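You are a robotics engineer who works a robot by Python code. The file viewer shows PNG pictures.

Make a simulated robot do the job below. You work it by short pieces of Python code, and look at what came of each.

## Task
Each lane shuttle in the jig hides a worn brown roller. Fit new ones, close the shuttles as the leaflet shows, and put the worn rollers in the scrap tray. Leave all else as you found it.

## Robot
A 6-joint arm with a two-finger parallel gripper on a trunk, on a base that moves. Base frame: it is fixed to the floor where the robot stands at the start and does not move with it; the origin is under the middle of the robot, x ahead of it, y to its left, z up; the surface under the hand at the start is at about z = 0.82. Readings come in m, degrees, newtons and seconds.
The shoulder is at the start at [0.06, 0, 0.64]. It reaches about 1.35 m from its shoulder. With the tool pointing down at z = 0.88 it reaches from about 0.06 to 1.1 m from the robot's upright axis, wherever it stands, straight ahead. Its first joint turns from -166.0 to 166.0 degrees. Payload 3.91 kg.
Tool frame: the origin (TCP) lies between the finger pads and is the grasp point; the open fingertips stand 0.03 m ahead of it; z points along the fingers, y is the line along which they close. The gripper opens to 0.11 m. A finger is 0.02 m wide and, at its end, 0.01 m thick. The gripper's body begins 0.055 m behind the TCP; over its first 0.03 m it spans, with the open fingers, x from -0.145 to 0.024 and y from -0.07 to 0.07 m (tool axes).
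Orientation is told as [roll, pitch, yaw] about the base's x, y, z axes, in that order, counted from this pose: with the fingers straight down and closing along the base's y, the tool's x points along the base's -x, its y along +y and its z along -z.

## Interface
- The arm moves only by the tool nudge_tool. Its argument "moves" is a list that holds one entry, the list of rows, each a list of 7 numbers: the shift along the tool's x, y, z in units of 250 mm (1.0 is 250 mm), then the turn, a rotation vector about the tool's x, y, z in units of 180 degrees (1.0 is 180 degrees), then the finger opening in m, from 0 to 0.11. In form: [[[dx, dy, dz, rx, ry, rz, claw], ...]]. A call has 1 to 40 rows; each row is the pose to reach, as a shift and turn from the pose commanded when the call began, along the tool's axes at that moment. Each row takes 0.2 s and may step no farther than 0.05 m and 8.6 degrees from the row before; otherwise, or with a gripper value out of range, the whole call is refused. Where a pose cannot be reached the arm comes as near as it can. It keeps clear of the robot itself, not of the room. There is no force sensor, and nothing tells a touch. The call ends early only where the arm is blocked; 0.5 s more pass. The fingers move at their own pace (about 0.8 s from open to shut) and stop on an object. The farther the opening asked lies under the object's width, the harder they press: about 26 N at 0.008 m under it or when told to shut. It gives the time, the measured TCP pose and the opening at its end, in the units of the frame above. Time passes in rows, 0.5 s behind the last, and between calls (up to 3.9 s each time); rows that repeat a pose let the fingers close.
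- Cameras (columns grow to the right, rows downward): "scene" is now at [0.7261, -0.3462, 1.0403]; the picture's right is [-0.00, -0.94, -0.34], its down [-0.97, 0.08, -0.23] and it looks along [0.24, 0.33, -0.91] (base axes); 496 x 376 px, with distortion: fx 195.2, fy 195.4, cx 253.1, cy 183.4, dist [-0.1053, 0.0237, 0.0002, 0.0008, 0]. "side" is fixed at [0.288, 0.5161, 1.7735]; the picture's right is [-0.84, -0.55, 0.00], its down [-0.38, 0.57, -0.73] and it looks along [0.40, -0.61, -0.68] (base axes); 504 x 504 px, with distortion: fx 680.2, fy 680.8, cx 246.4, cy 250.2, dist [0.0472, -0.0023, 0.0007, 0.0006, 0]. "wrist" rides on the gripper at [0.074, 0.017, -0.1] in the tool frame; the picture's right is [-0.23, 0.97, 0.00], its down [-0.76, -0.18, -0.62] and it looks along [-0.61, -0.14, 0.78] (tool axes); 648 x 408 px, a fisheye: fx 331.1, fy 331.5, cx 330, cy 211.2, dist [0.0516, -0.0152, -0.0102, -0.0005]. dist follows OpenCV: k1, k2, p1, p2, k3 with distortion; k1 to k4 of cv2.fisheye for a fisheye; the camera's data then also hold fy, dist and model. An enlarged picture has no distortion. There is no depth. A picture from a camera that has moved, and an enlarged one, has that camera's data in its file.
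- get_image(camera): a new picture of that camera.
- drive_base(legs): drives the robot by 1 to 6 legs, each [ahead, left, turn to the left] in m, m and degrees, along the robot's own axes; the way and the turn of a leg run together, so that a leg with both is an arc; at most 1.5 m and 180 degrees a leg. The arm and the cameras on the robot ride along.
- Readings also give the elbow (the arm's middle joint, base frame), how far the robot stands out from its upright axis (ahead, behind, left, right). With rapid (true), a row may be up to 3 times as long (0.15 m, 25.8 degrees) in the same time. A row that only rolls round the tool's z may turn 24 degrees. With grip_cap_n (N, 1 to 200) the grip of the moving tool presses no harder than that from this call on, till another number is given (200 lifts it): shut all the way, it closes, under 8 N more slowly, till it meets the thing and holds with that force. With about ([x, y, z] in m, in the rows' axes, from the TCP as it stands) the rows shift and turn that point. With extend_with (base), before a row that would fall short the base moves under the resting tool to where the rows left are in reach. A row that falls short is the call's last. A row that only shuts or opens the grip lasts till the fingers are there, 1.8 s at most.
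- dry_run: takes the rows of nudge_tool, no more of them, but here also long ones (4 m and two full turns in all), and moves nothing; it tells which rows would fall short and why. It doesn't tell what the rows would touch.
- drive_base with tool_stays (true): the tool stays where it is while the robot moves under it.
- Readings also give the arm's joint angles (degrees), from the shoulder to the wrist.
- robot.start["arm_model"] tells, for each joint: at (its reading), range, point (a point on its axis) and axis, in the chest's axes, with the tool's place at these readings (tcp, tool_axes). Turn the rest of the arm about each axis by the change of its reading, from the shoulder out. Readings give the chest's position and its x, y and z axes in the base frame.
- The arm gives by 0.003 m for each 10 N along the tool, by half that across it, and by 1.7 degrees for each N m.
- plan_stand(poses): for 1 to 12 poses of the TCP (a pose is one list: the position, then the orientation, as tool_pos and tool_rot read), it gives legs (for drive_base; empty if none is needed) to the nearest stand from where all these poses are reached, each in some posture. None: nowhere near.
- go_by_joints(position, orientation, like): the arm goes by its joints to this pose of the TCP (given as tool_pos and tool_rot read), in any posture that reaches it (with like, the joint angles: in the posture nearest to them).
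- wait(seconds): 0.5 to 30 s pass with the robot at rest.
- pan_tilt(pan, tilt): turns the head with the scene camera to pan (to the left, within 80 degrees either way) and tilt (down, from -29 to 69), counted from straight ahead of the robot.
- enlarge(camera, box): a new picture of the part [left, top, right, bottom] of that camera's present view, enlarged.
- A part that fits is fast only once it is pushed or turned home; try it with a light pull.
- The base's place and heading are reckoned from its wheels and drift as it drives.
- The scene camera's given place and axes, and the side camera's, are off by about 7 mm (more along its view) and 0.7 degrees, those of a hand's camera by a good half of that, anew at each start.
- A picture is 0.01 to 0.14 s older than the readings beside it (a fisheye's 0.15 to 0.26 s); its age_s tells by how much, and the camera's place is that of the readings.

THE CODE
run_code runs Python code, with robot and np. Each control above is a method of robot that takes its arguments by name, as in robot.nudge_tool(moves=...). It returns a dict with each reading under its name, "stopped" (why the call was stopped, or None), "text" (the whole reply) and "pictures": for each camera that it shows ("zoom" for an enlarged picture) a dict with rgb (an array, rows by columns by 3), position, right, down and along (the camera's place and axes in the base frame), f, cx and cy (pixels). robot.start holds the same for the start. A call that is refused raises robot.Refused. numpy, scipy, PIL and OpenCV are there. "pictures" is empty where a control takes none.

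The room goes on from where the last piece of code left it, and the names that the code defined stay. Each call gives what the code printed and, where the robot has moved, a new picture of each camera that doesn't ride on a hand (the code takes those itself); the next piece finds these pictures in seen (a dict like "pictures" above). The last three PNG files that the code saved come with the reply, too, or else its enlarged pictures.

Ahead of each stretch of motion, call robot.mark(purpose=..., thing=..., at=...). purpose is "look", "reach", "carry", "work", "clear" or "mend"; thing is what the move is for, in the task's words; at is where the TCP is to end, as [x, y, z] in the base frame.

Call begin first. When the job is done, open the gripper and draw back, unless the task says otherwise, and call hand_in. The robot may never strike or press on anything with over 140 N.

Request:
begin()

```text
The code runs in /workdir/runs/start0.
clock: 0.0
tool_pos: [0.591, -0.3786, 1.0009]
tool_rot: [0.2, 0.1, 0.0]
width: 0.1099
joint angles: [35.6, 5.2, 0.0, 91.5, 0.0, 83.3, -35.6]
elbow: [0.1416, -0.0583, 1.2262]
robot x, y, heading: [0.0034, -0.0002, 0.0]
stands out: [0.737, 0.305, 0.305, 0.449]
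chest position: [0.0619, -0.0011, 0.641]
chest axes: [[1.0, 0.0, -0.003], [0.0, 1.0, 0.0015], [0.003, -0.0015, 1.0]]
head pan, tilt: [19.9, -14.2]
at 0 s; pictures: scene, side
```

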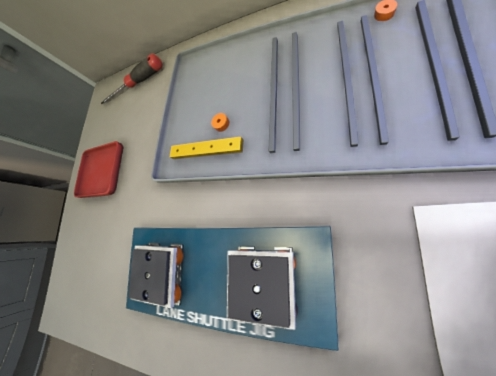

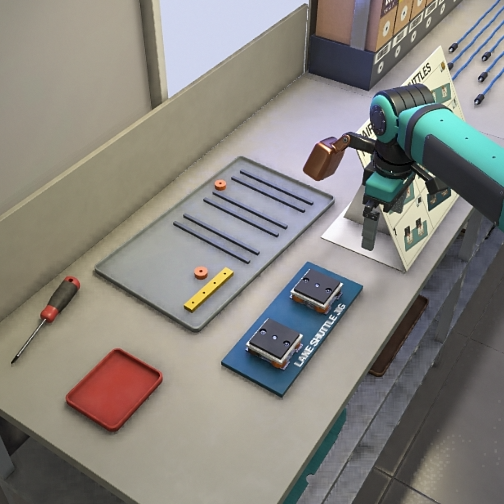

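```python
import json
print({k:(v if k not in('pictures',) else list(v.keys())) for k,v in robot.start.items()})
from PIL import Image
def save(p,name,scale=1):
    im=Image.fromarray(p['rgb'])
    if scale!=1: im=im.resize((int(im.width*scale),int(im.height*scale)),Image.LANCZOS)
    im.save(name)
r=robot.get_image(camera='wrist')
print(r['text'])
p=r['pictures']['wrist']; print({k:v for k,v in p.items() if k!='rgb'})
save(p,'w0.png',2)
r=robot.enlarge(camera='side',box=[320,30,480,280]); save(r['pictures']['zoom'],'z1.png'); print(r['text'])
r=robot.enlarge(camera='side',box=[215,255,370,400]); save(r['pictures']['zoom'],'z2.png')
print(r['pictures']['zoom']['rgb'].shape)
```

```text
{'stopped': None, 'text': 'clock: 0.0\ntool_pos: [0.591, -0.3786, 1.0009]\ntool_rot: [0.2, 0.1, 0.0]\nwidth: 0.1099\njoint angles: [35.6, 5.2, 0.0, 91.5, 0.0, 83.3, -35.6]\nelbow: [0.1416, -0.0583, 1.2262]\nrobot x, y, heading: [0.0034, -0.0002, 0.0]\nstands out: [0.737, 0.305, 0.305, 0.449]\nchest position: [0.0619, -0.0011, 0.641]\nchest axes: [[1.0, 0.0, -0.003], [0.0, 1.0, 0.0015], [0.003, -0.0015, 1.0]]\nhead pan, tilt: [19.9, -14.2]', 'clock': 0.0, 'tool_pos': [0.591, -0.3786, 1.0009], 'tool_rot': [0.2, 0.1, 0.0], 'width': 0.1099, 'joint angles': [35.6, 5.2, 0.0, 91.5, 0.0, 83.3, -35.6], 'elbow': [0.1416, -0.0583, 1.2262], 'robot x, y, heading': [0.0034, -0.0002, 0.0], 'stands out': [0.737, 0.305, 0.305, 0.449], 'chest position': [0.0619, -0.0011, 0.641], 'chest axes': [[1.0, 0.0, -0.003], [0.0, 1.0, 0.0015], [0.003, -0.0015, 1.0]], 'head pan, tilt': [19.9, -14.2], 'pictures': ['scene', 'wrist', 'side'], 'arm_model': {'at': [35.58, 5.18, 0.0, 91.46, 0.04, 83.26, -35.59], 'range': [[-164.0, 164.0], [-84.0, 118.0], [0.0, 0.0], [2.0, 147.0], [-164.0, 164.0], [-115.0, 115.0], [-172.0, 172.0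]], 'point': [[-0.0015, 0.0007, -0.1493], [-0.0019, 0.0009, 0.0007], [0.0106, -0.0081, 0.1779], [0.0773, -0.0561, 0.5872], [0.223, -0.1604, 0.6135], [0.5237, -0.3755, 0.5717], [0.524, -0.3756, 0.5017]], 'axis': [[0.003, -0.0015, -1.0], [0.5819, 0.8133, 0.0006], [0.0, 0.0, 0.0], [0.5819, 0.8133, 0.0006], [0.8082, -0.5781, -0.1123], [0.5819, 0.8132, 0.0013], [0.0049, -0.002, -1.0]], 'slides': [False, False, False, False, False, False, False], 'tcp': [0.5247, -0.3759, 0.3667], 'tool_axes': [[-1.0, 0.0, -0.0049], [0.0, 1.0, -0.002], [0.0049, -0.002, -1.0]]}}
taken
{'position': array([ 0.5168, -0.3605,  1.1017]), 'right': array([ 2.286e-01,  9.735e-01, -9.000e-04]), 'down': array([ 0.7618, -0.1784,  0.6228]), 'along': array([ 0.6061, -0.143 , -0.7824]), 'f': 331.1, 'cx': 330.0, 'cy': 211.2, 'fy': 331.5, 'dist': array([ 0.0516, -0.0152, -0.0102, -0.0005]), 'model': 'fisheye', 'age_s': 0.225}
2.03 times; it has an f, cx and cy of its own
(504, 504, 3)
at 0 s; pictures: w0.png, z1.png, z2.png
```

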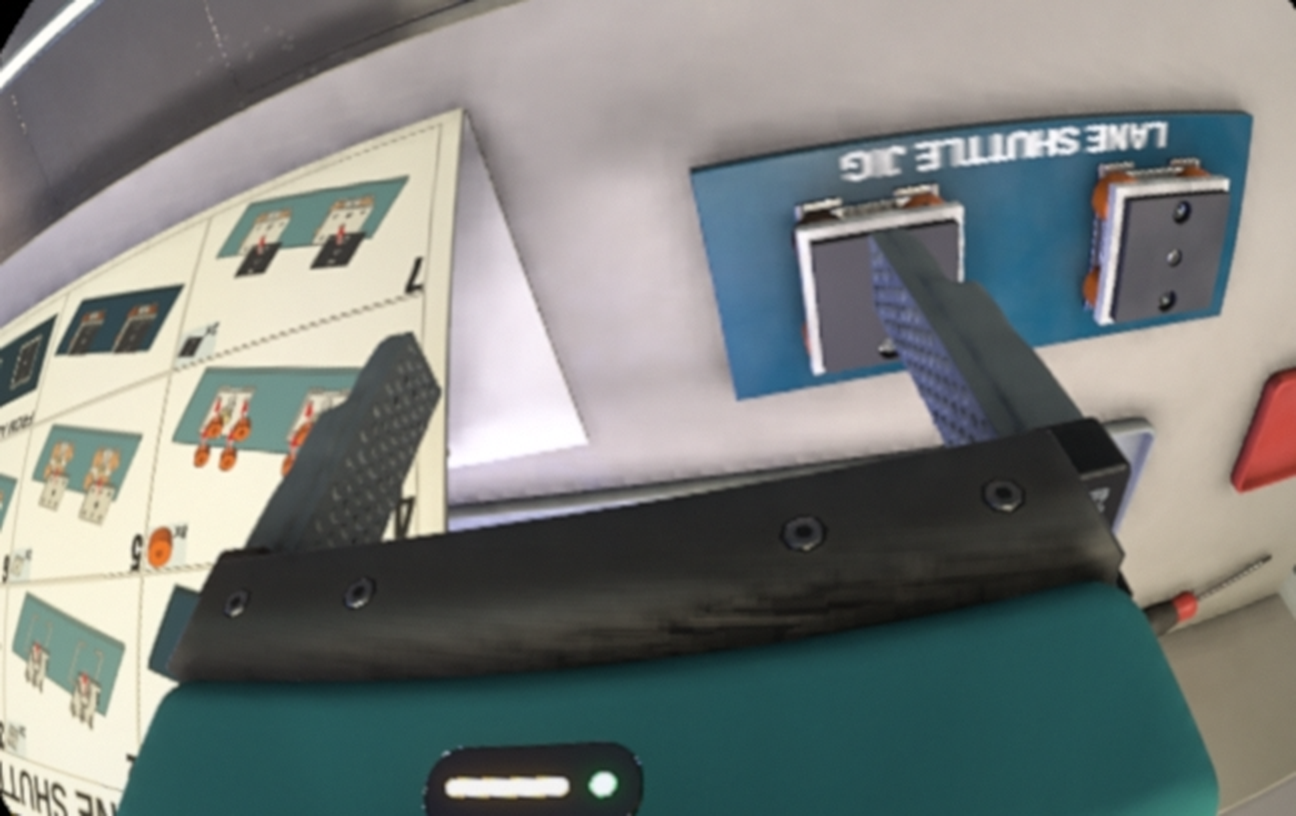

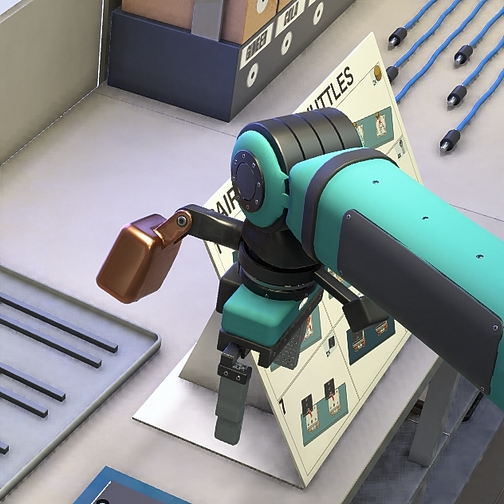

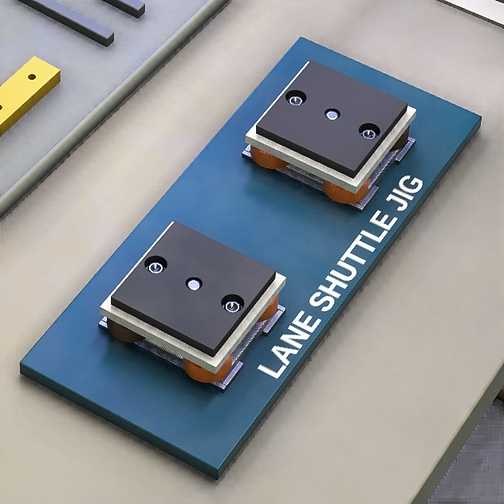

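```python
r=robot.enlarge(camera='wrist',box=[0,40,250,290]); p=r['pictures']['zoom']; print(r['text'],p['rgb'].shape); Image.fromarray(p['rgb']).rotate(180).resize((1000,int(1000*p['rgb'].shape[0]/p['rgb'].shape[1])),Image.LANCZOS).save('z1.png')
r=robot.enlarge(camera='wrist',box=[0,190,150,408]); p=r['pictures']['zoom']; print(r['text'],p['rgb'].shape); Image.fromarray(p['rgb']).rotate(180).resize((1000,int(1000*p['rgb'].shape[0]/p['rgb'].shape[1])),Image.LANCZOS).save('z2.png')
r=robot.enlarge(camera='side',box=[380,170,470,270]); save(r['pictures']['zoom'],'z3.png',2)
for k in ['scene','side']:
    print({kk:v for kk,v in robot.start['pictures'][k].items() if kk!='rgb'})
```

```text
1.31 times; it has an f, cx and cy of its own (648, 648, 3)
0.87 times; it has an f, cx and cy of its own (648, 648, 3)
{'position': array([ 0.7261, -0.3462,  1.0403]), 'right': array([-4.000e-04, -9.402e-01, -3.405e-01]), 'down': array([-0.9695,  0.0838, -0.2302]), 'along': array([ 0.245 ,  0.33  , -0.9116]), 'f': 195.2, 'cx': 253.1, 'cy': 183.4, 'fy': 195.4, 'dist': array([-0.1053,  0.0237,  0.0002,  0.0008,  0.    ]), 'model': 'radial', 'age_s': 0.044}
{'position': array([0.288 , 0.5161, 1.7735]), 'right': array([-0.8351, -0.5501,  0.    ]), 'down': array([-0.3754,  0.5699, -0.7309]), 'along': array([ 0.4021, -0.6104, -0.6825]), 'f': 680.2, 'cx': 246.4, 'cy': 250.2, 'fy': 680.8, 'dist': array([ 0.0472, -0.0023,  0.0007,  0.0006,  0.    ]), 'model': 'radial', 'age_s': 0.107}
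at 0 s; pictures: z1.png, z2.png, z3.png
```

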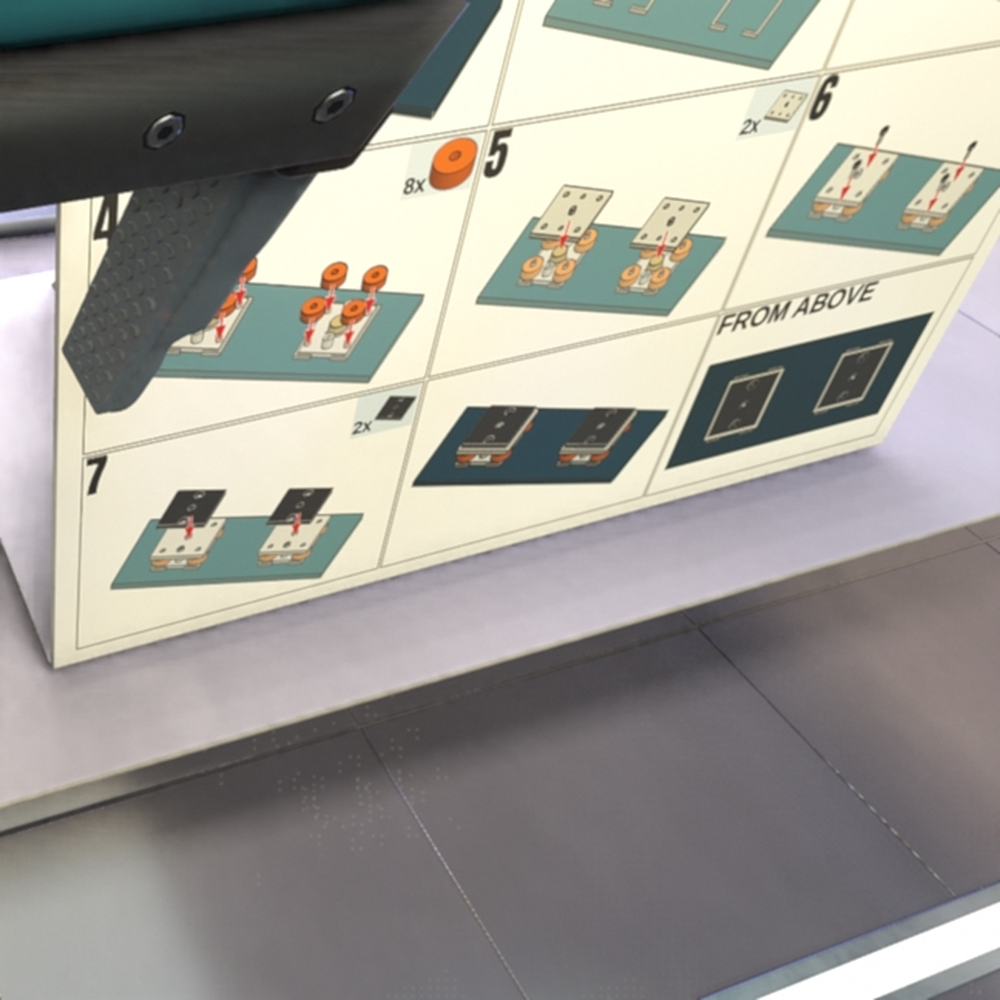

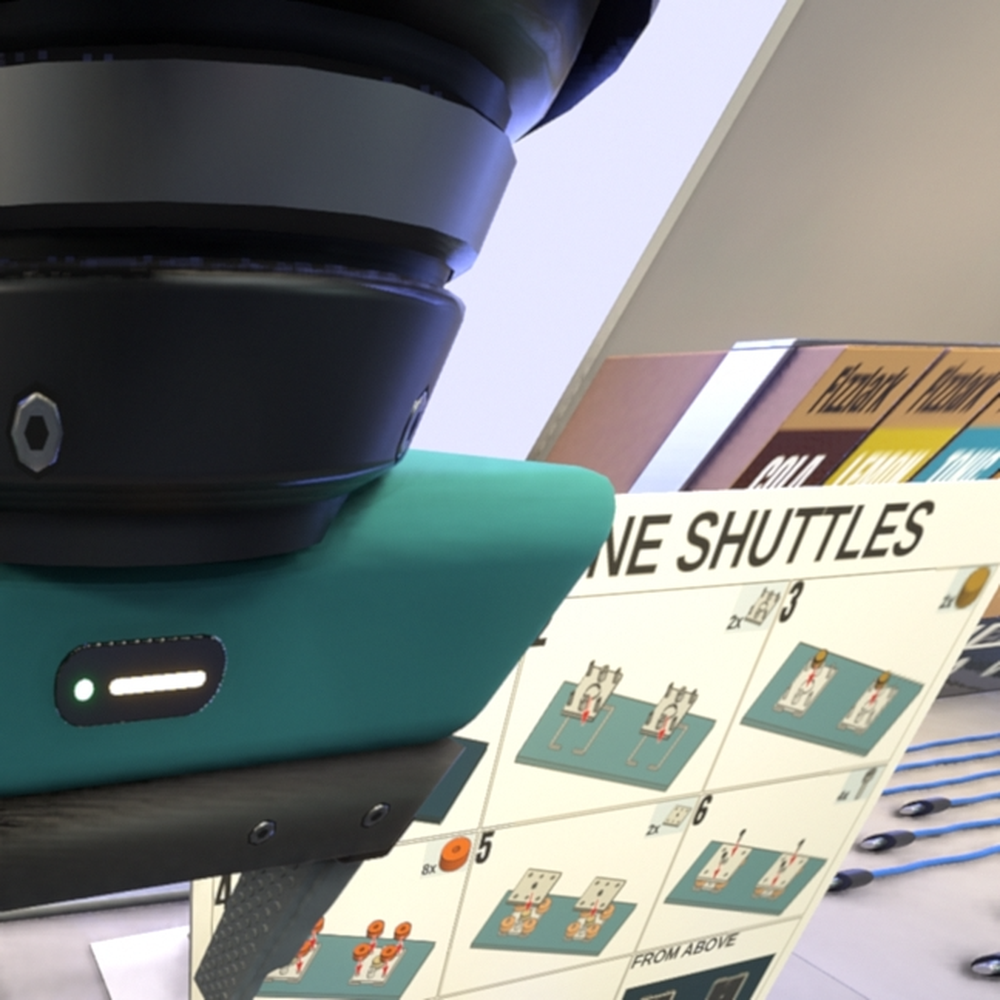

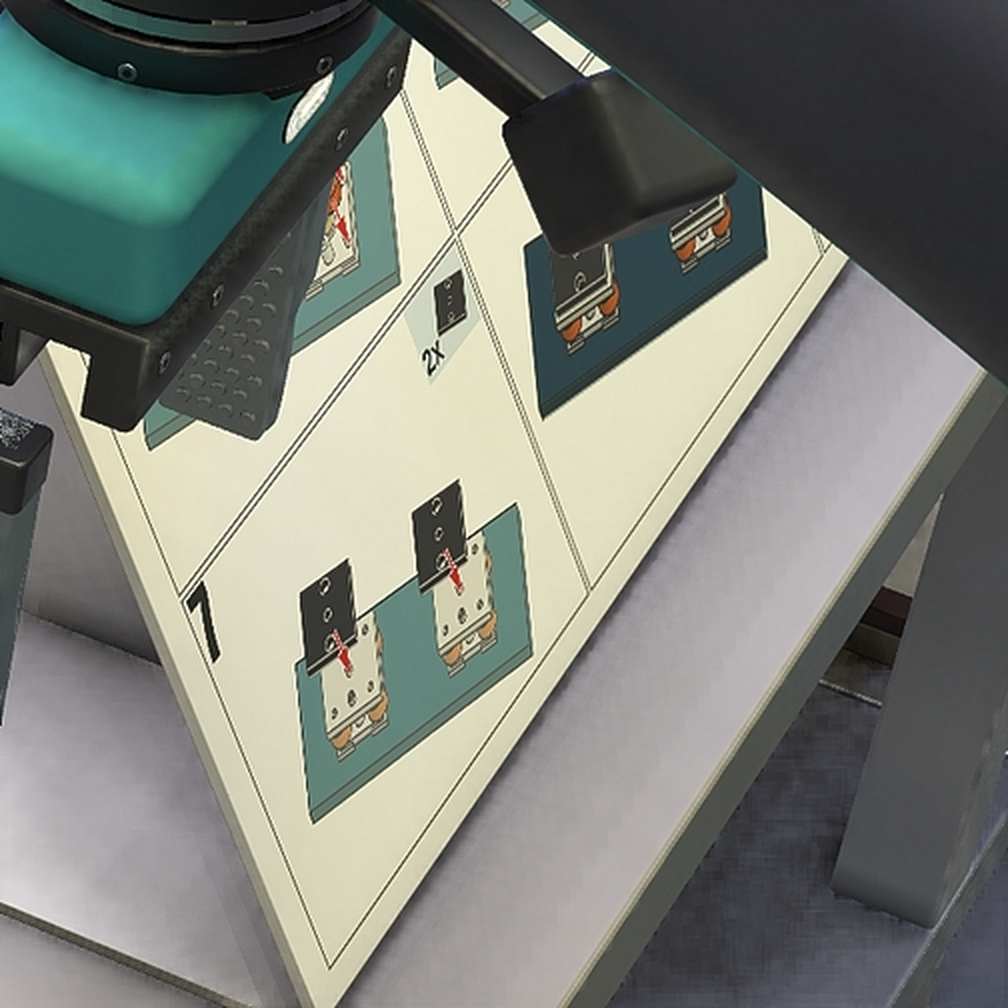

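```python
def zoom(cam,box,name=None,rot=0,size=1000):
    r=robot.enlarge(camera=cam,box=[int(round(b)) for b in box]); p=r['pictures']['zoom']
    if name:
        im=Image.fromarray(p['rgb'])
        if rot: im=im.rotate(rot)
        im.resize((size,int(size*im.height/im.width)),Image.LANCZOS).save(name)
    return p
zoom('wrist',[10,205,90,285],'z1.png',180)
zoom('wrist',[0,215,40,295],'z2.png',180)
zoom('wrist',[75,165,175,255],'z3.png',180)
```

```text
at 0 s; pictures: z1.png, z2.png, z3.png
```

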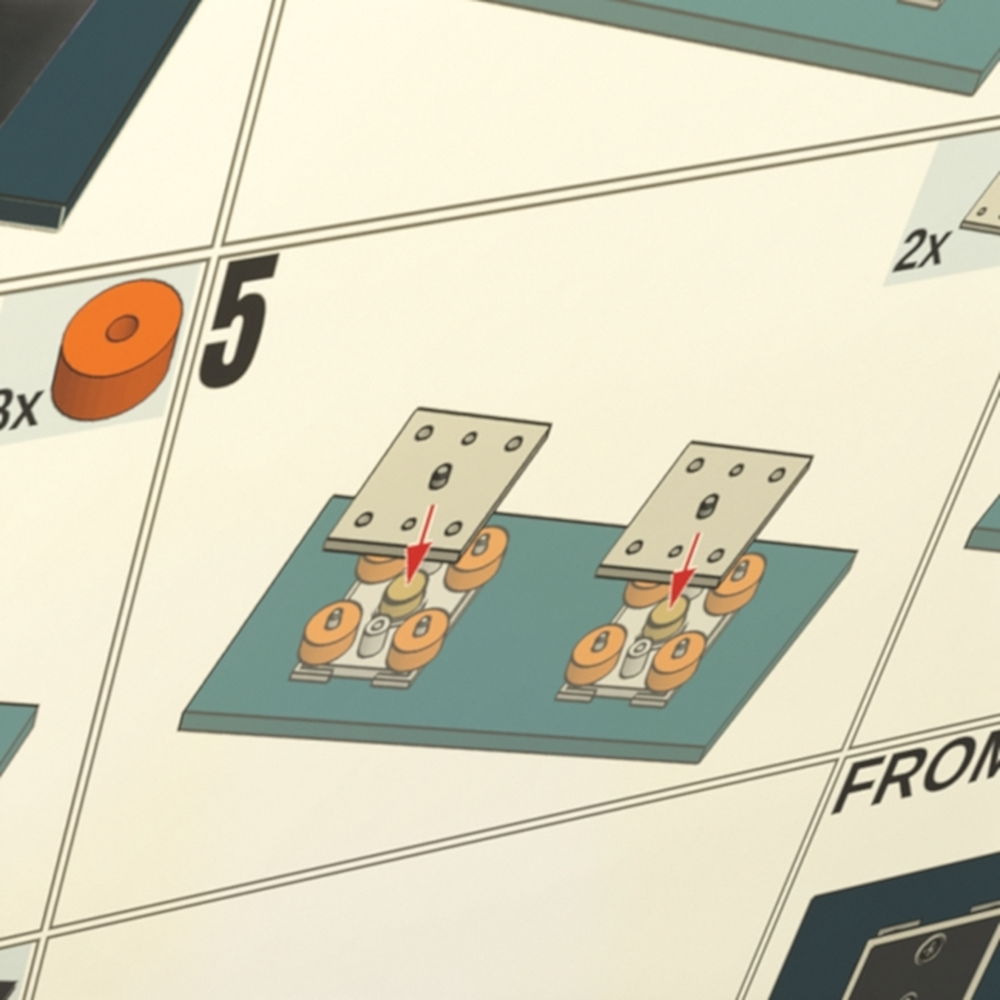

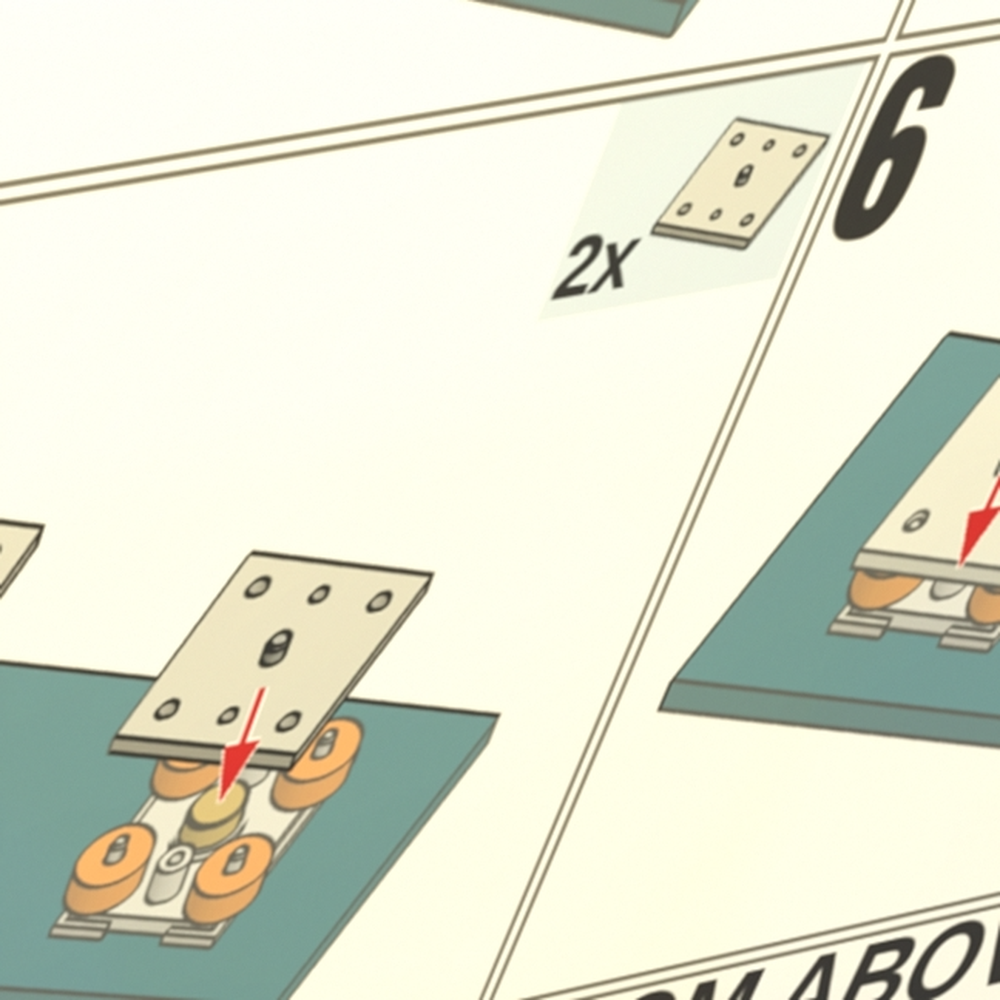

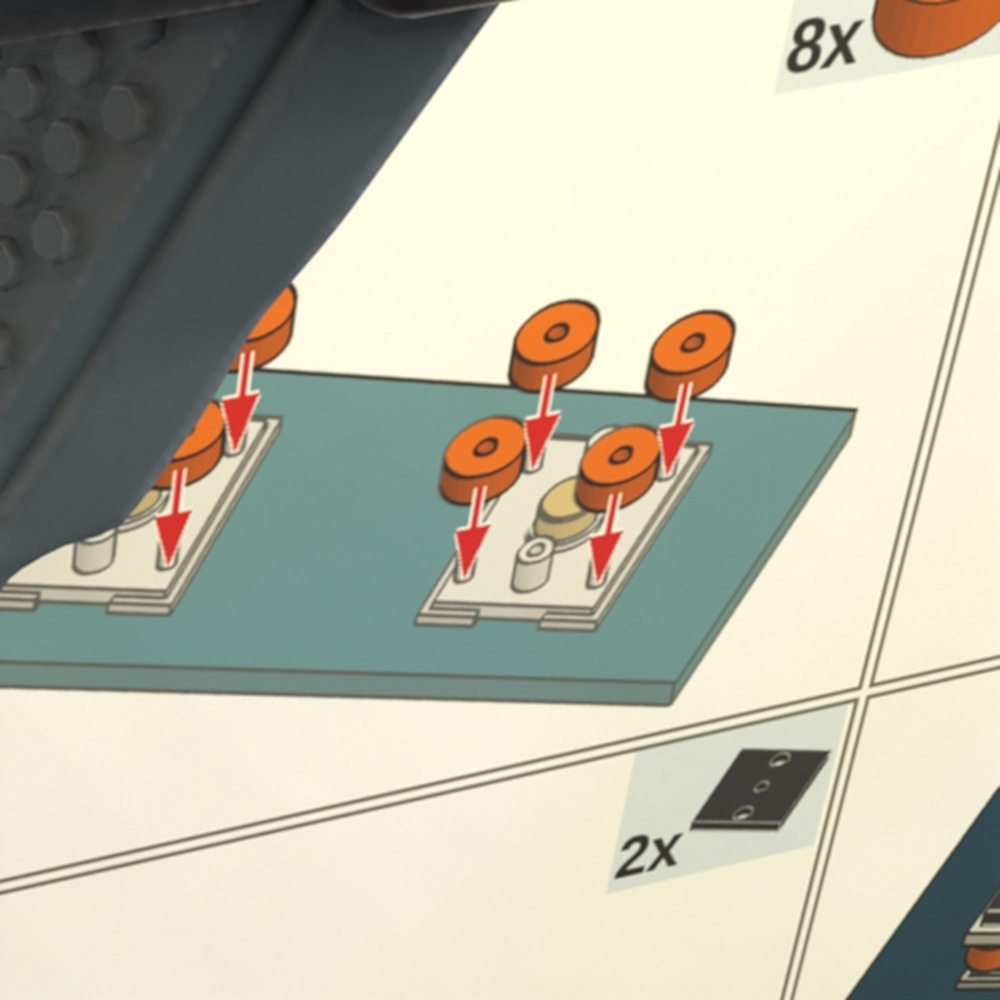

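```python
zoom('scene',[215,235,310,340],'z1.png')
zoom('scene',[115,230,200,320],'z2.png')
zoom('side',[240,305,310,375],'z3.png')
```

```text
at 0 s; pictures: z1.png, z2.png, z3.png
```

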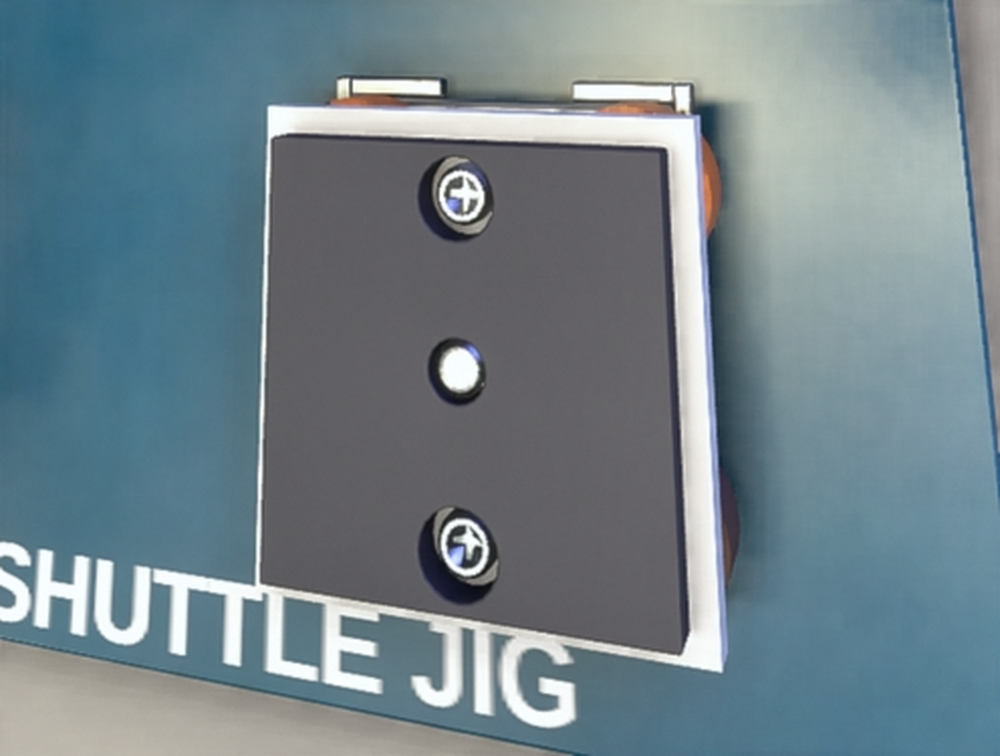

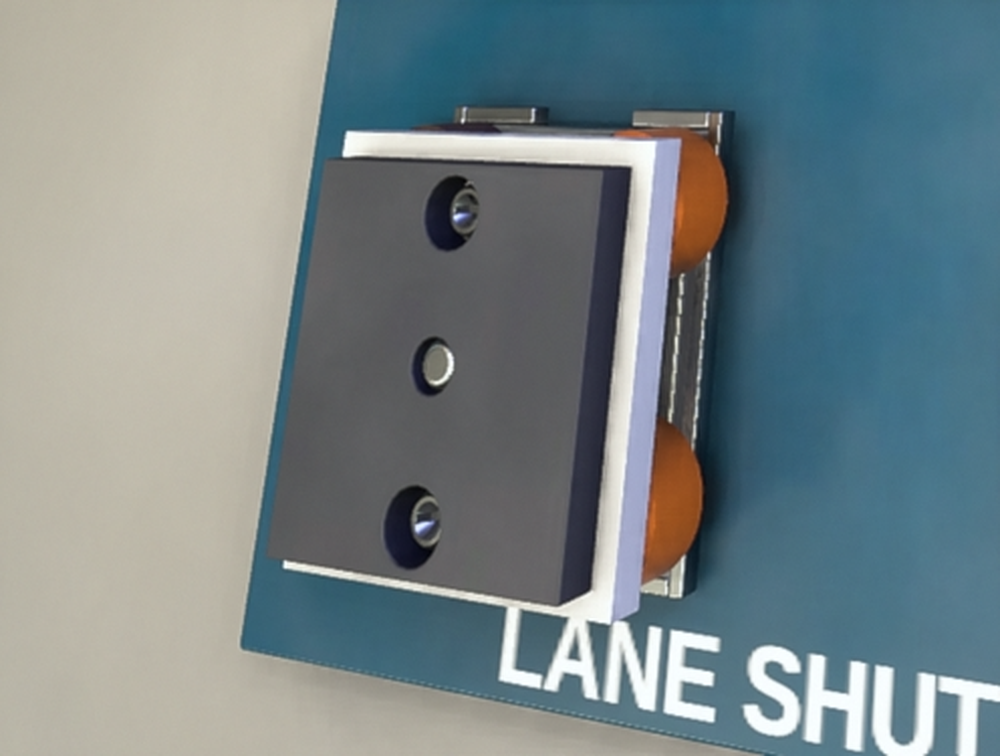

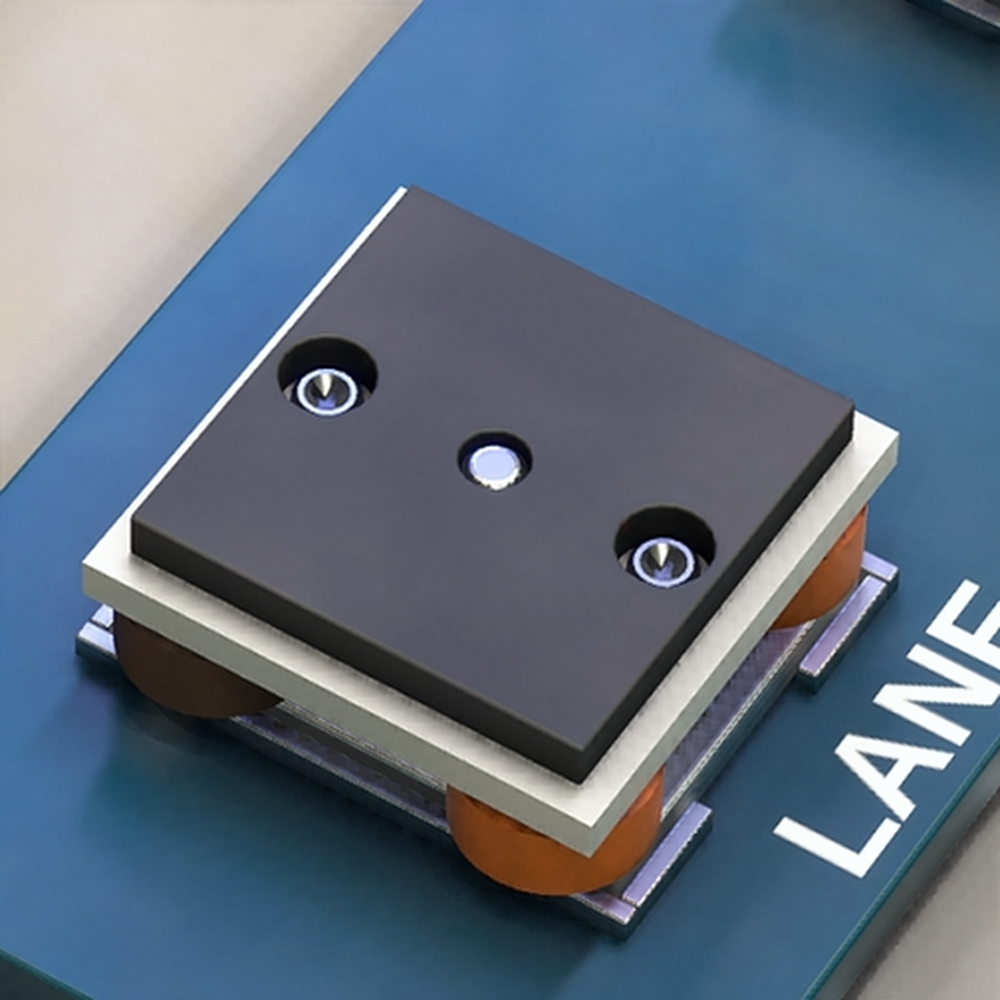

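```python
p=zoom('wrist',[0,190,30,330],'z1.png',180)
zoom('side',[0,265,110,375],'z2.png')
zoom('side',[160,160,320,320],'z3.png')
```

```text
at 0 s; pictures: z1.png, z2.png, z3.png
```

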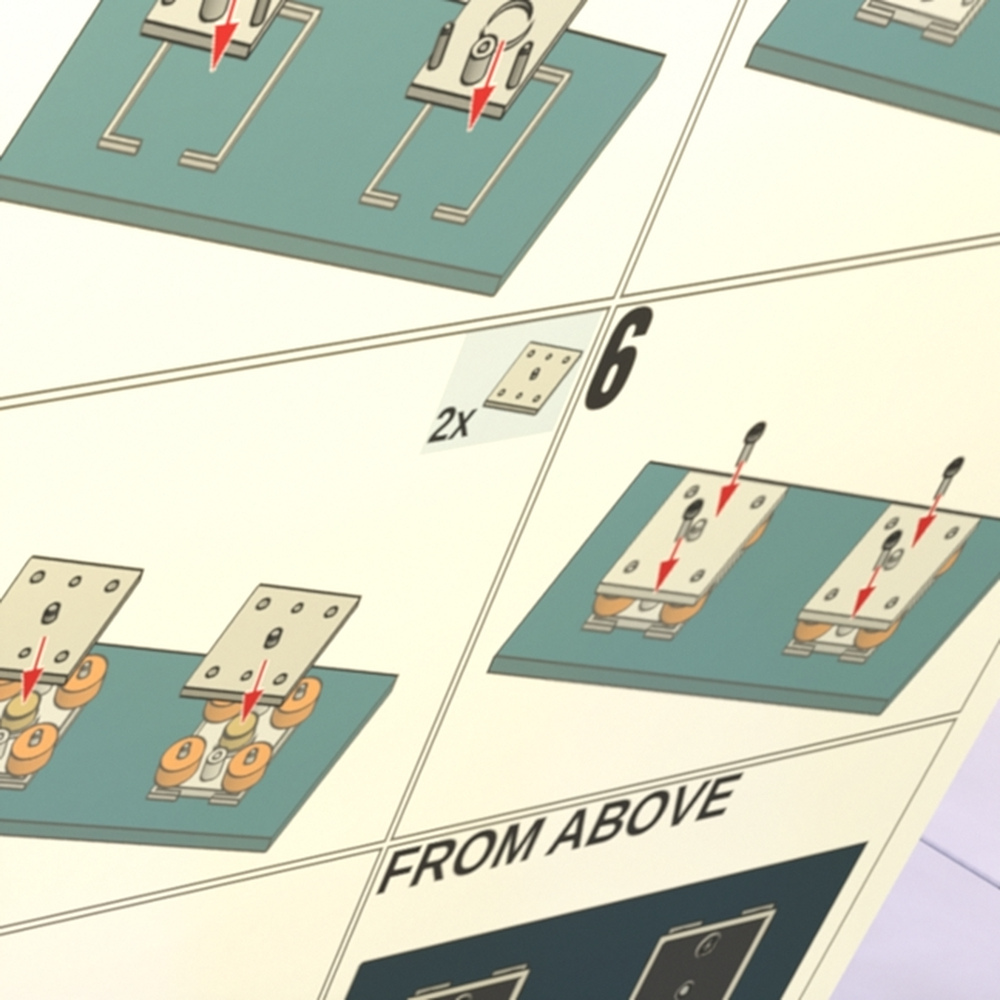

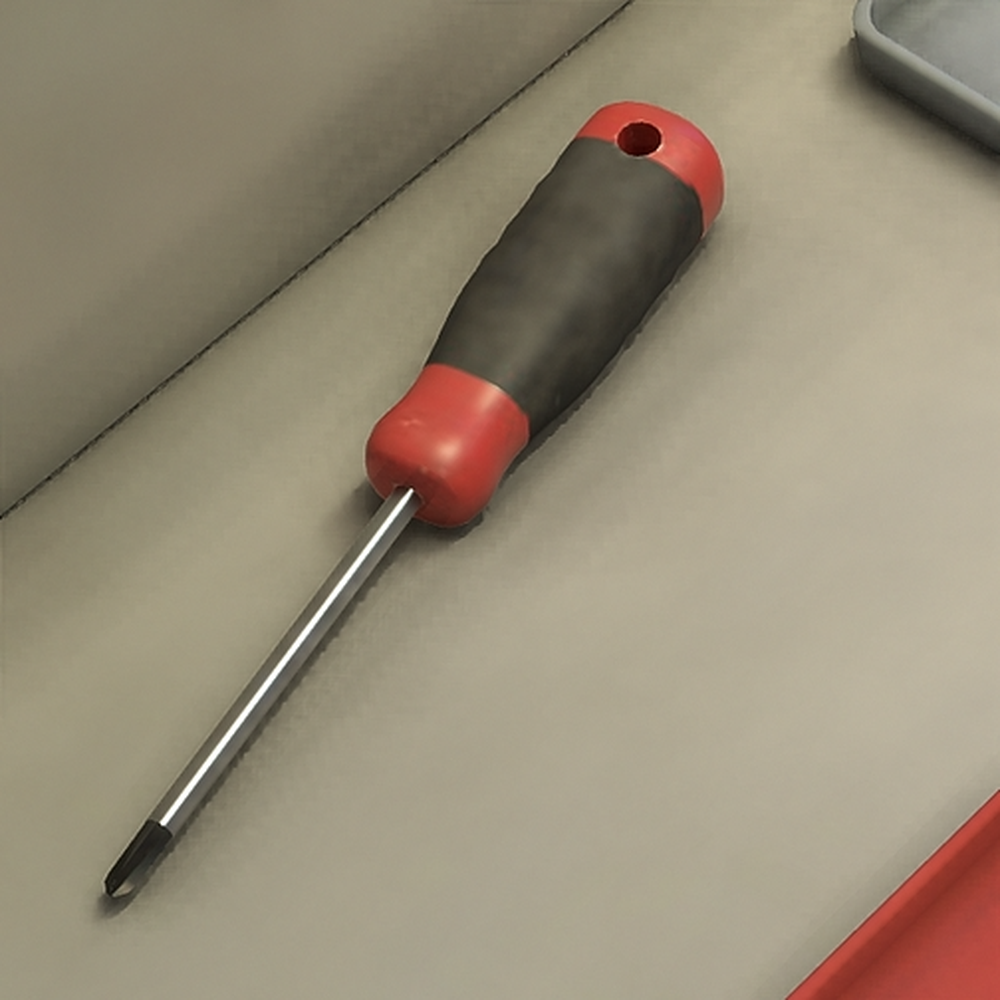

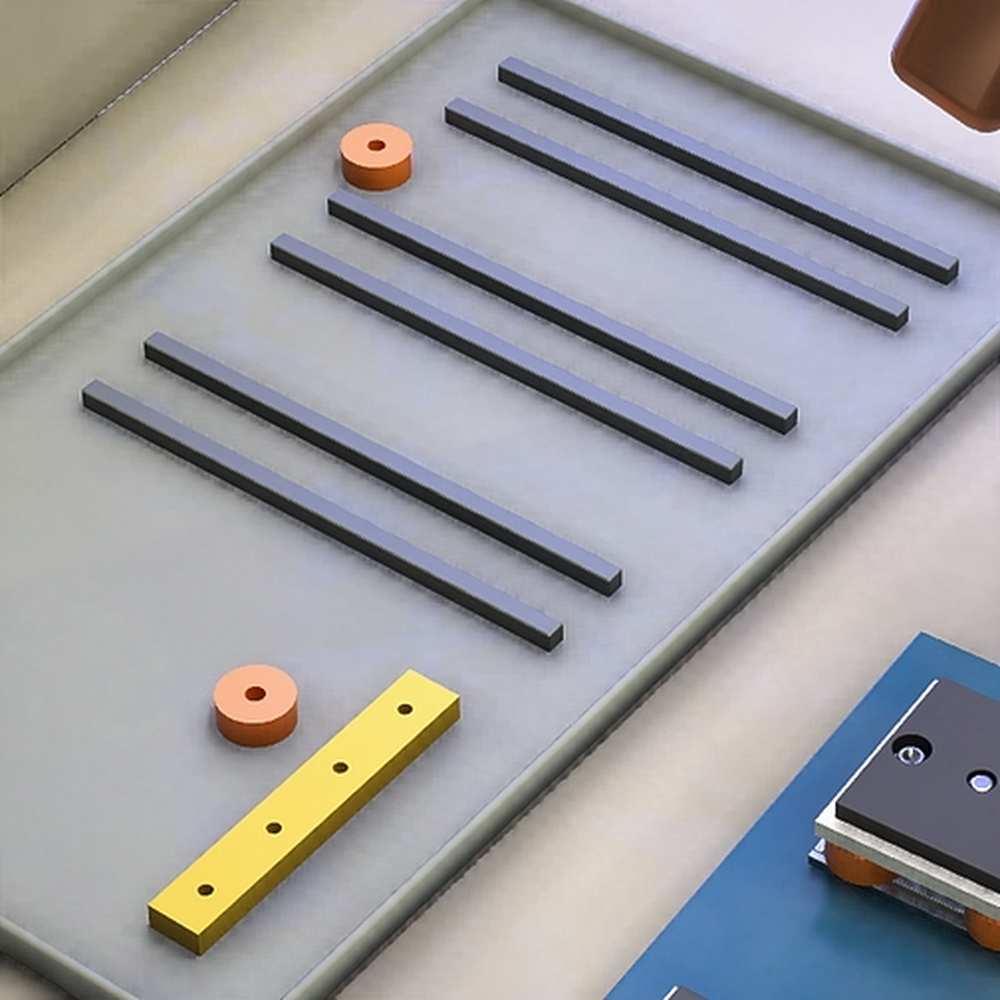

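```python
src=r'''
import numpy as np, cv2, pickle
from PIL import Image, ImageDraw
from scipy.spatial.transform import Rotation as Rot
from scipy.optimize import least_squares
np.set_printoptions(precision=4,suppress=True,linewidth=160)
R0=np.diag([-1.,1,-1])
def rpy2R(rpy): return Rot.from_euler('xyz',rpy,degrees=True).as_matrix()@R0
def R2rpy(R): return Rot.from_matrix(R@R0).as_euler('xyz',degrees=True)
def camR(p): return np.stack([p['right'],p['down'],p['along']],1)
def ray(p,u,v):
    fy=p.get('fy',p['f'])
    K=np.array([[p['f'],0,p['cx']],[0,fy,p['cy']],[0,0,1.]])
    pt=np.array([[[u,v]]],float)
    m=p.get('model')
    if m=='fisheye': x,y=cv2.fisheye.undistortPoints(pt,K,np.array(p['dist'],float))[0,0]
    elif m=='radial': x,y=cv2.undistortPointsIter(pt,K,np.array(p['dist'],float),None,None,(3,100,1e-10))[0,0]
    else: x,y=(u-p['cx'])/p['f'],(v-p['cy'])/fy
    d=camR(p)@np.array([x,y,1.]); return np.array(p['position'],float),d/np.linalg.norm(d)
def proj(p,X):
    X=np.atleast_2d(np.array(X,float)); c=(X-p['position'])@camR(p)
    fy=p.get('fy',p['f']); m=p.get('model')
    if m=='fisheye':
        r=np.hypot(c[:,0],c[:,1]); th=np.arctan2(r,c[:,2]); k=p['dist']
        td=th*(1+k[0]*th**2+k[1]*th**4+k[2]*th**6+k[3]*th**8); x=c[:,0]/r*td; y=c[:,1]/r*td
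    else:
        x=c[:,0]/c[:,2]; y=c[:,1]/c[:,2]
        if m=='radial':
            k1,k2,p1,p2,k3=p['dist']; r2=x*x+y*y; s=1+k1*r2+k2*r2**2+k3*r2**3
            x,y=x*s+2*p1*x*y+p2*(r2+2*x*x), y*s+p1*(r2+2*y*y)+2*p2*x*y
    o=np.stack([p['f']*x+p['cx'],fy*y+p['cy']],1)
    return o[0] if len(o)==1 else o
def onz(p,u,v,z):
    o,d=ray(p,u,v); return o+d*(z-o[2])/d[2]
def tri(rays):
    A=np.zeros((3,3));b=np.zeros(3)
    for o,d in rays:
        M=np.eye(3)-np.outer(d,d);A+=M;b+=M@o
    X=np.linalg.solve(A,b)
    return X,[float(np.linalg.norm(np.cross(X-o,d))) for o,d in rays]
'''
open('geo.py','w').write(src); exec(src)
S0=robot.start['pictures']
sc,sd,wr=S0['scene'],S0['side'],S0['wrist']
pts={'jig_far_left':((134,228),(221,361)),'jig_far_right':((330,227),(309,263)),'jig_near_right':((338,350),(363,285)),'jig_near_left':((126,309),(282,394)),
'B_pin':((257,289),(317,286)),'A_pin':((148,275),(274,339)),'roller1':((219,120),(201,271)),'roller2':((386,7),(220,184)),'tip':((101,102),(12,363)),'butt':((160,62),(75,281)),
'redtray':((99,168),(114,388))}
for k,(a,b) in pts.items():
    X,e=tri([ray(sc,*a),ray(sd,*b)]); print(k,X,np.round(e,4))
p=zoom('scene',[215,235,310,340]); print({k:v for k,v in p.items() if k!='rgb'},p['rgb'].shape)
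p=zoom('side',[240,305,310,375]); print({k:v for k,v in p.items() if k!='rgb'},p['rgb'].shape)
p=zoom('wrist',[540,70,630,170],'z1.png'); print({k:v for k,v in p.items() if k!='rgb'},p['rgb'].shape)
save(sd,'side.png',2); save(sc,'scene.png',2)
```

```text
jig_far_left [ 0.7295 -0.0728  0.8247] [0.0006 0.0006]
jig_far_right [ 0.7233 -0.355   0.8372] [0.008 0.008]
jig_near_right [ 0.6089 -0.3594  0.8294] [0.0107 0.0107]
jig_near_left [ 0.6092 -0.0721  0.8232] [0.0041 0.0041]
B_pin [ 0.6688 -0.2879  0.8598] [0.0071 0.0071]
A_pin [ 0.6698 -0.1439  0.8529] [0.0039 0.0039]
roller1 [ 0.878  -0.222   0.8365] [0.0029 0.0029]
roller2 [ 0.9939 -0.4512  0.8452] [0.0088 0.0088]
tip [1.0279 0.1271 0.8172] [0.005 0.005]
butt [ 1.0629 -0.0676  0.8285] [0.0088 0.0088]
redtray [0.849  0.0683 0.8169] [0.0017 0.0017]
{'position': array([ 0.7261, -0.3462,  1.0403]), 'right': array([-0.0004, -0.9402, -0.3405]), 'down': array([-0.9695,  0.0838, -0.2302]), 'along': array([ 0.245 ,  0.33  , -0.9116]), 'f': 628.7, 'cx': 215.5, 'cy': -167.3, 'age_s': 0.044} (375, 496, 3)
{'position': array([0.288 , 0.5161, 1.7735]), 'right': array([-0.8351, -0.5501,  0.    ]), 'down': array([-0.3754,  0.5699, -0.7309]), 'along': array([ 0.4021, -0.6104, -0.6825]), 'f': 4898.1, 'cx': 46.2, 'cy': -392.9, 'age_s': 0.107} (504, 504, 3)
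{'position': array([ 0.5168, -0.3605,  1.1017]), 'right': array([ 0.2286,  0.9735, -0.0009]), 'down': array([ 0.7618, -0.1784,  0.6228]), 'along': array([ 0.6061, -0.143 , -0.7824]), 'f': 1056.4, 'cx': -764.3, 'cy': 730.5, 'age_s': 0.225} (648, 648, 3)
at 0 s; pictures: z1.png, side.png, scene.png
```

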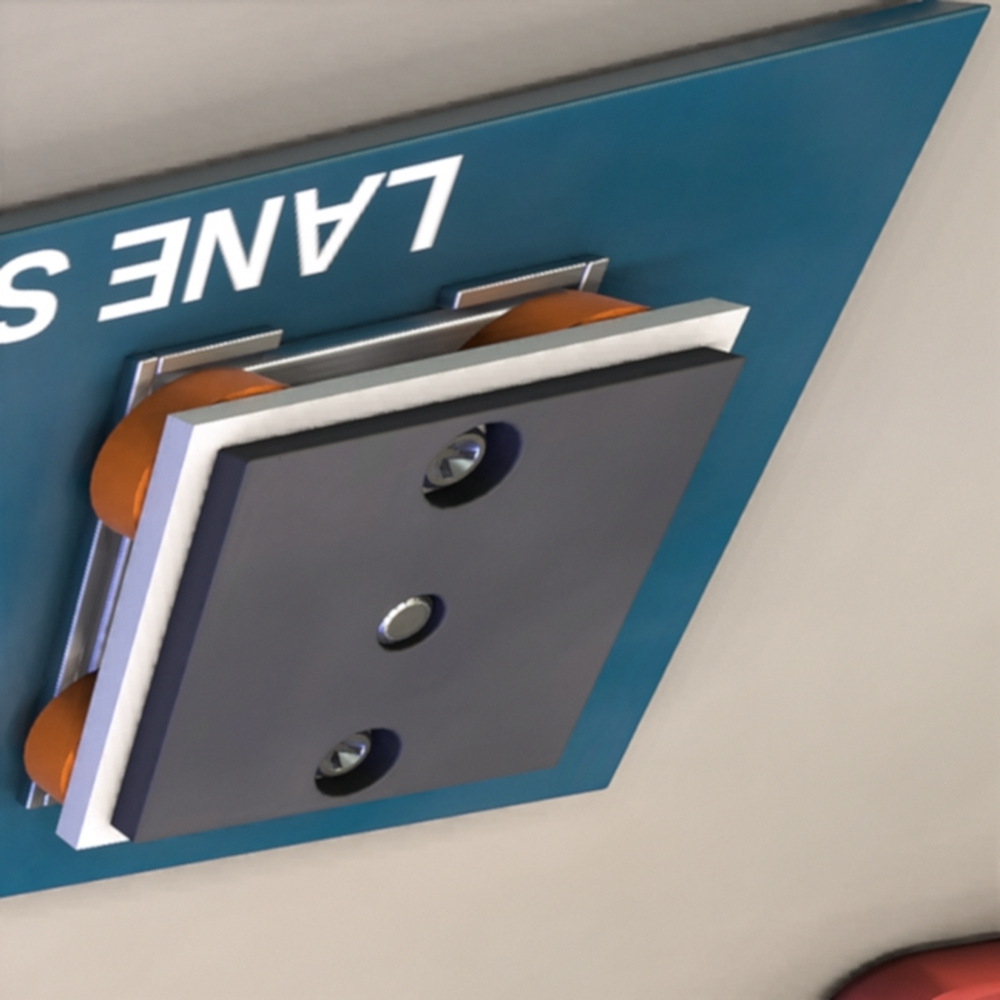

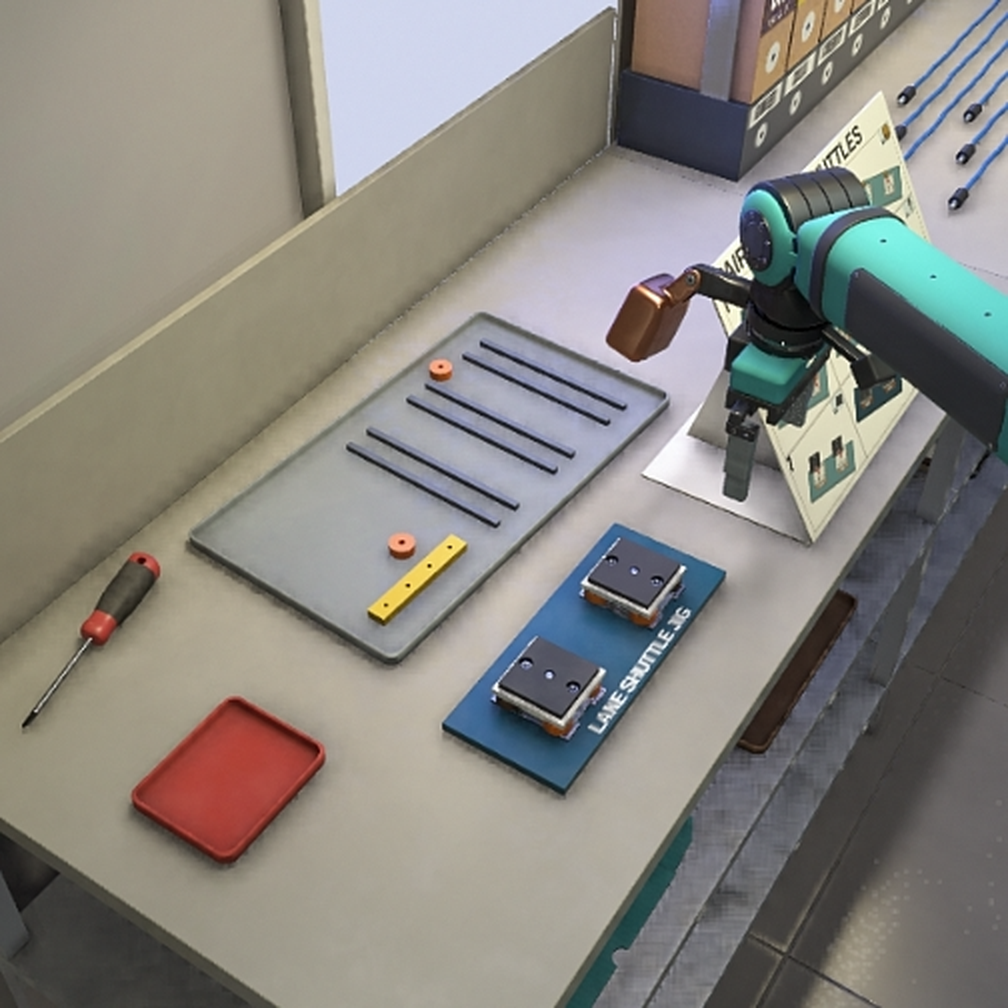

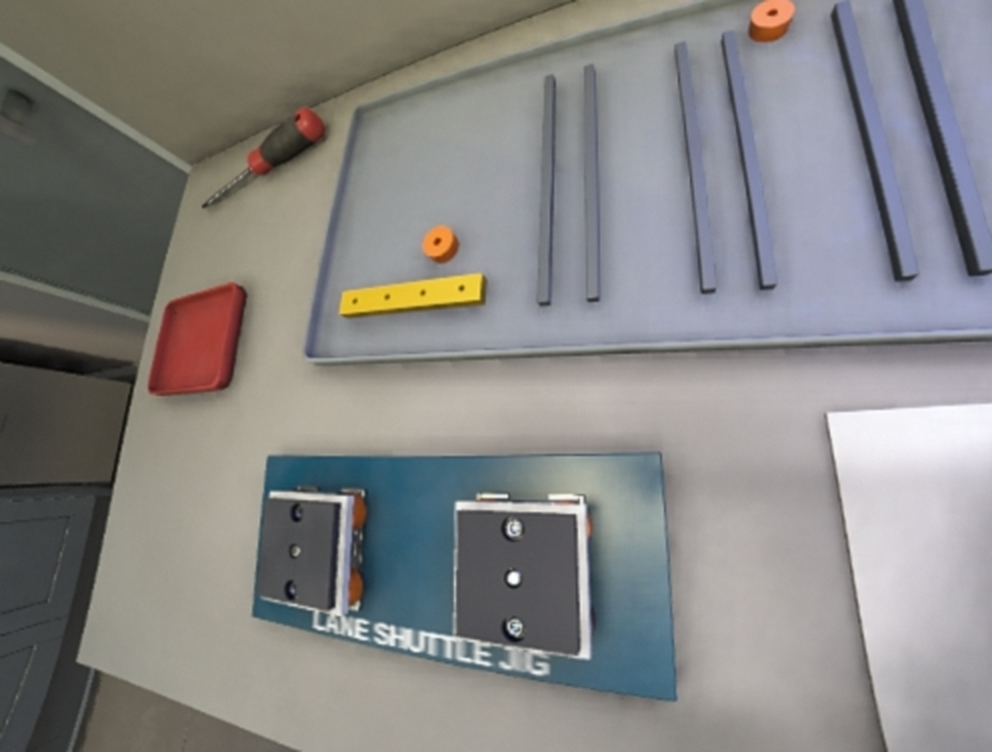

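```python
src2=r'''
PICS={}; OBS=[]; STOPS={}
cur={'stop':0,'r':None}
def newstop(r):
    cur['stop']+=1; cur['r']=r; cur['full']={}
    STOPS[cur['stop']]={k:v for k,v in r.items() if k not in('pictures','text')}
def full(cam):
    if cam not in cur.setdefault('full',{}):
        cur['full'][cam]=robot.get_image(camera=cam)['pictures'][cam]
    return cur['full'][cam]
def reg(p,cam,pid,size=1000):
    h,w=p['rgb'].shape[:2]; s=size/w
    PICS[pid]=dict(p=p,cam=cam,stop=cur['stop'],s=s)
    Image.fromarray(p['rgb']).resize((size,int(round(h*s))),Image.LANCZOS).save(pid+'.png')
    return p
def zbox(cam,box,pid,size=1000):
    p=robot.enlarge(camera=cam,box=[int(round(b)) for b in box])['pictures']['zoom']
    return reg(p,cam,pid,size)
def look(cam,X,half,pid,size=1000):
    f=full(cam); X=np.array(X,float); H,W=f['rgb'].shape[:2]
    fc=corr(f,cam,cur['stop']) if 'corr' in globals() else f
    d=X-fc['position']; d/=np.linalg.norm(d); a=np.cross(d,fc['down']); a/=np.linalg.norm(a); b=np.cross(d,a)
    uv=proj(fc,[X+half*a,X-half*a,X+half*b,X-half*b]); c=proj(fc,X)
    hw=max(np.abs(uv-c).max(),8)
    hx,hy=(hw,hw) if cam!='scene' else (hw*1.15,hw*0.87)
    box=[max(0,c[0]-hx),max(0,c[1]-hy),min(W,c[0]+hx),min(H,c[1]+hy)]
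    return zbox(cam,box,pid,size)
def nat(pid,u,v):
    s=PICS[pid]['s']; return (u+.5)/s-.5,(v+.5)/s-.5
def obs(pid,**kw):
    global OBS
    for k,uv in kw.items():
        OBS[:]=[o for o in OBS if not(o[0]==pid and o[1]==k)]
        OBS.append((pid,k,uv[0],uv[1]))
'''
open('geo2.py','w').write(src2); exec(src2)
newstop(robot.start)
look('side',[0.67,-0.144,0.85],0.06,'a_sd')
look('scene',[0.67,-0.144,0.85],0.055,'a_sc')
zbox('wrist',[540,75,622,165],'a_wr')
```

```text
at 0 s; pictures: a_sd.png, a_sc.png, a_wr.png
```

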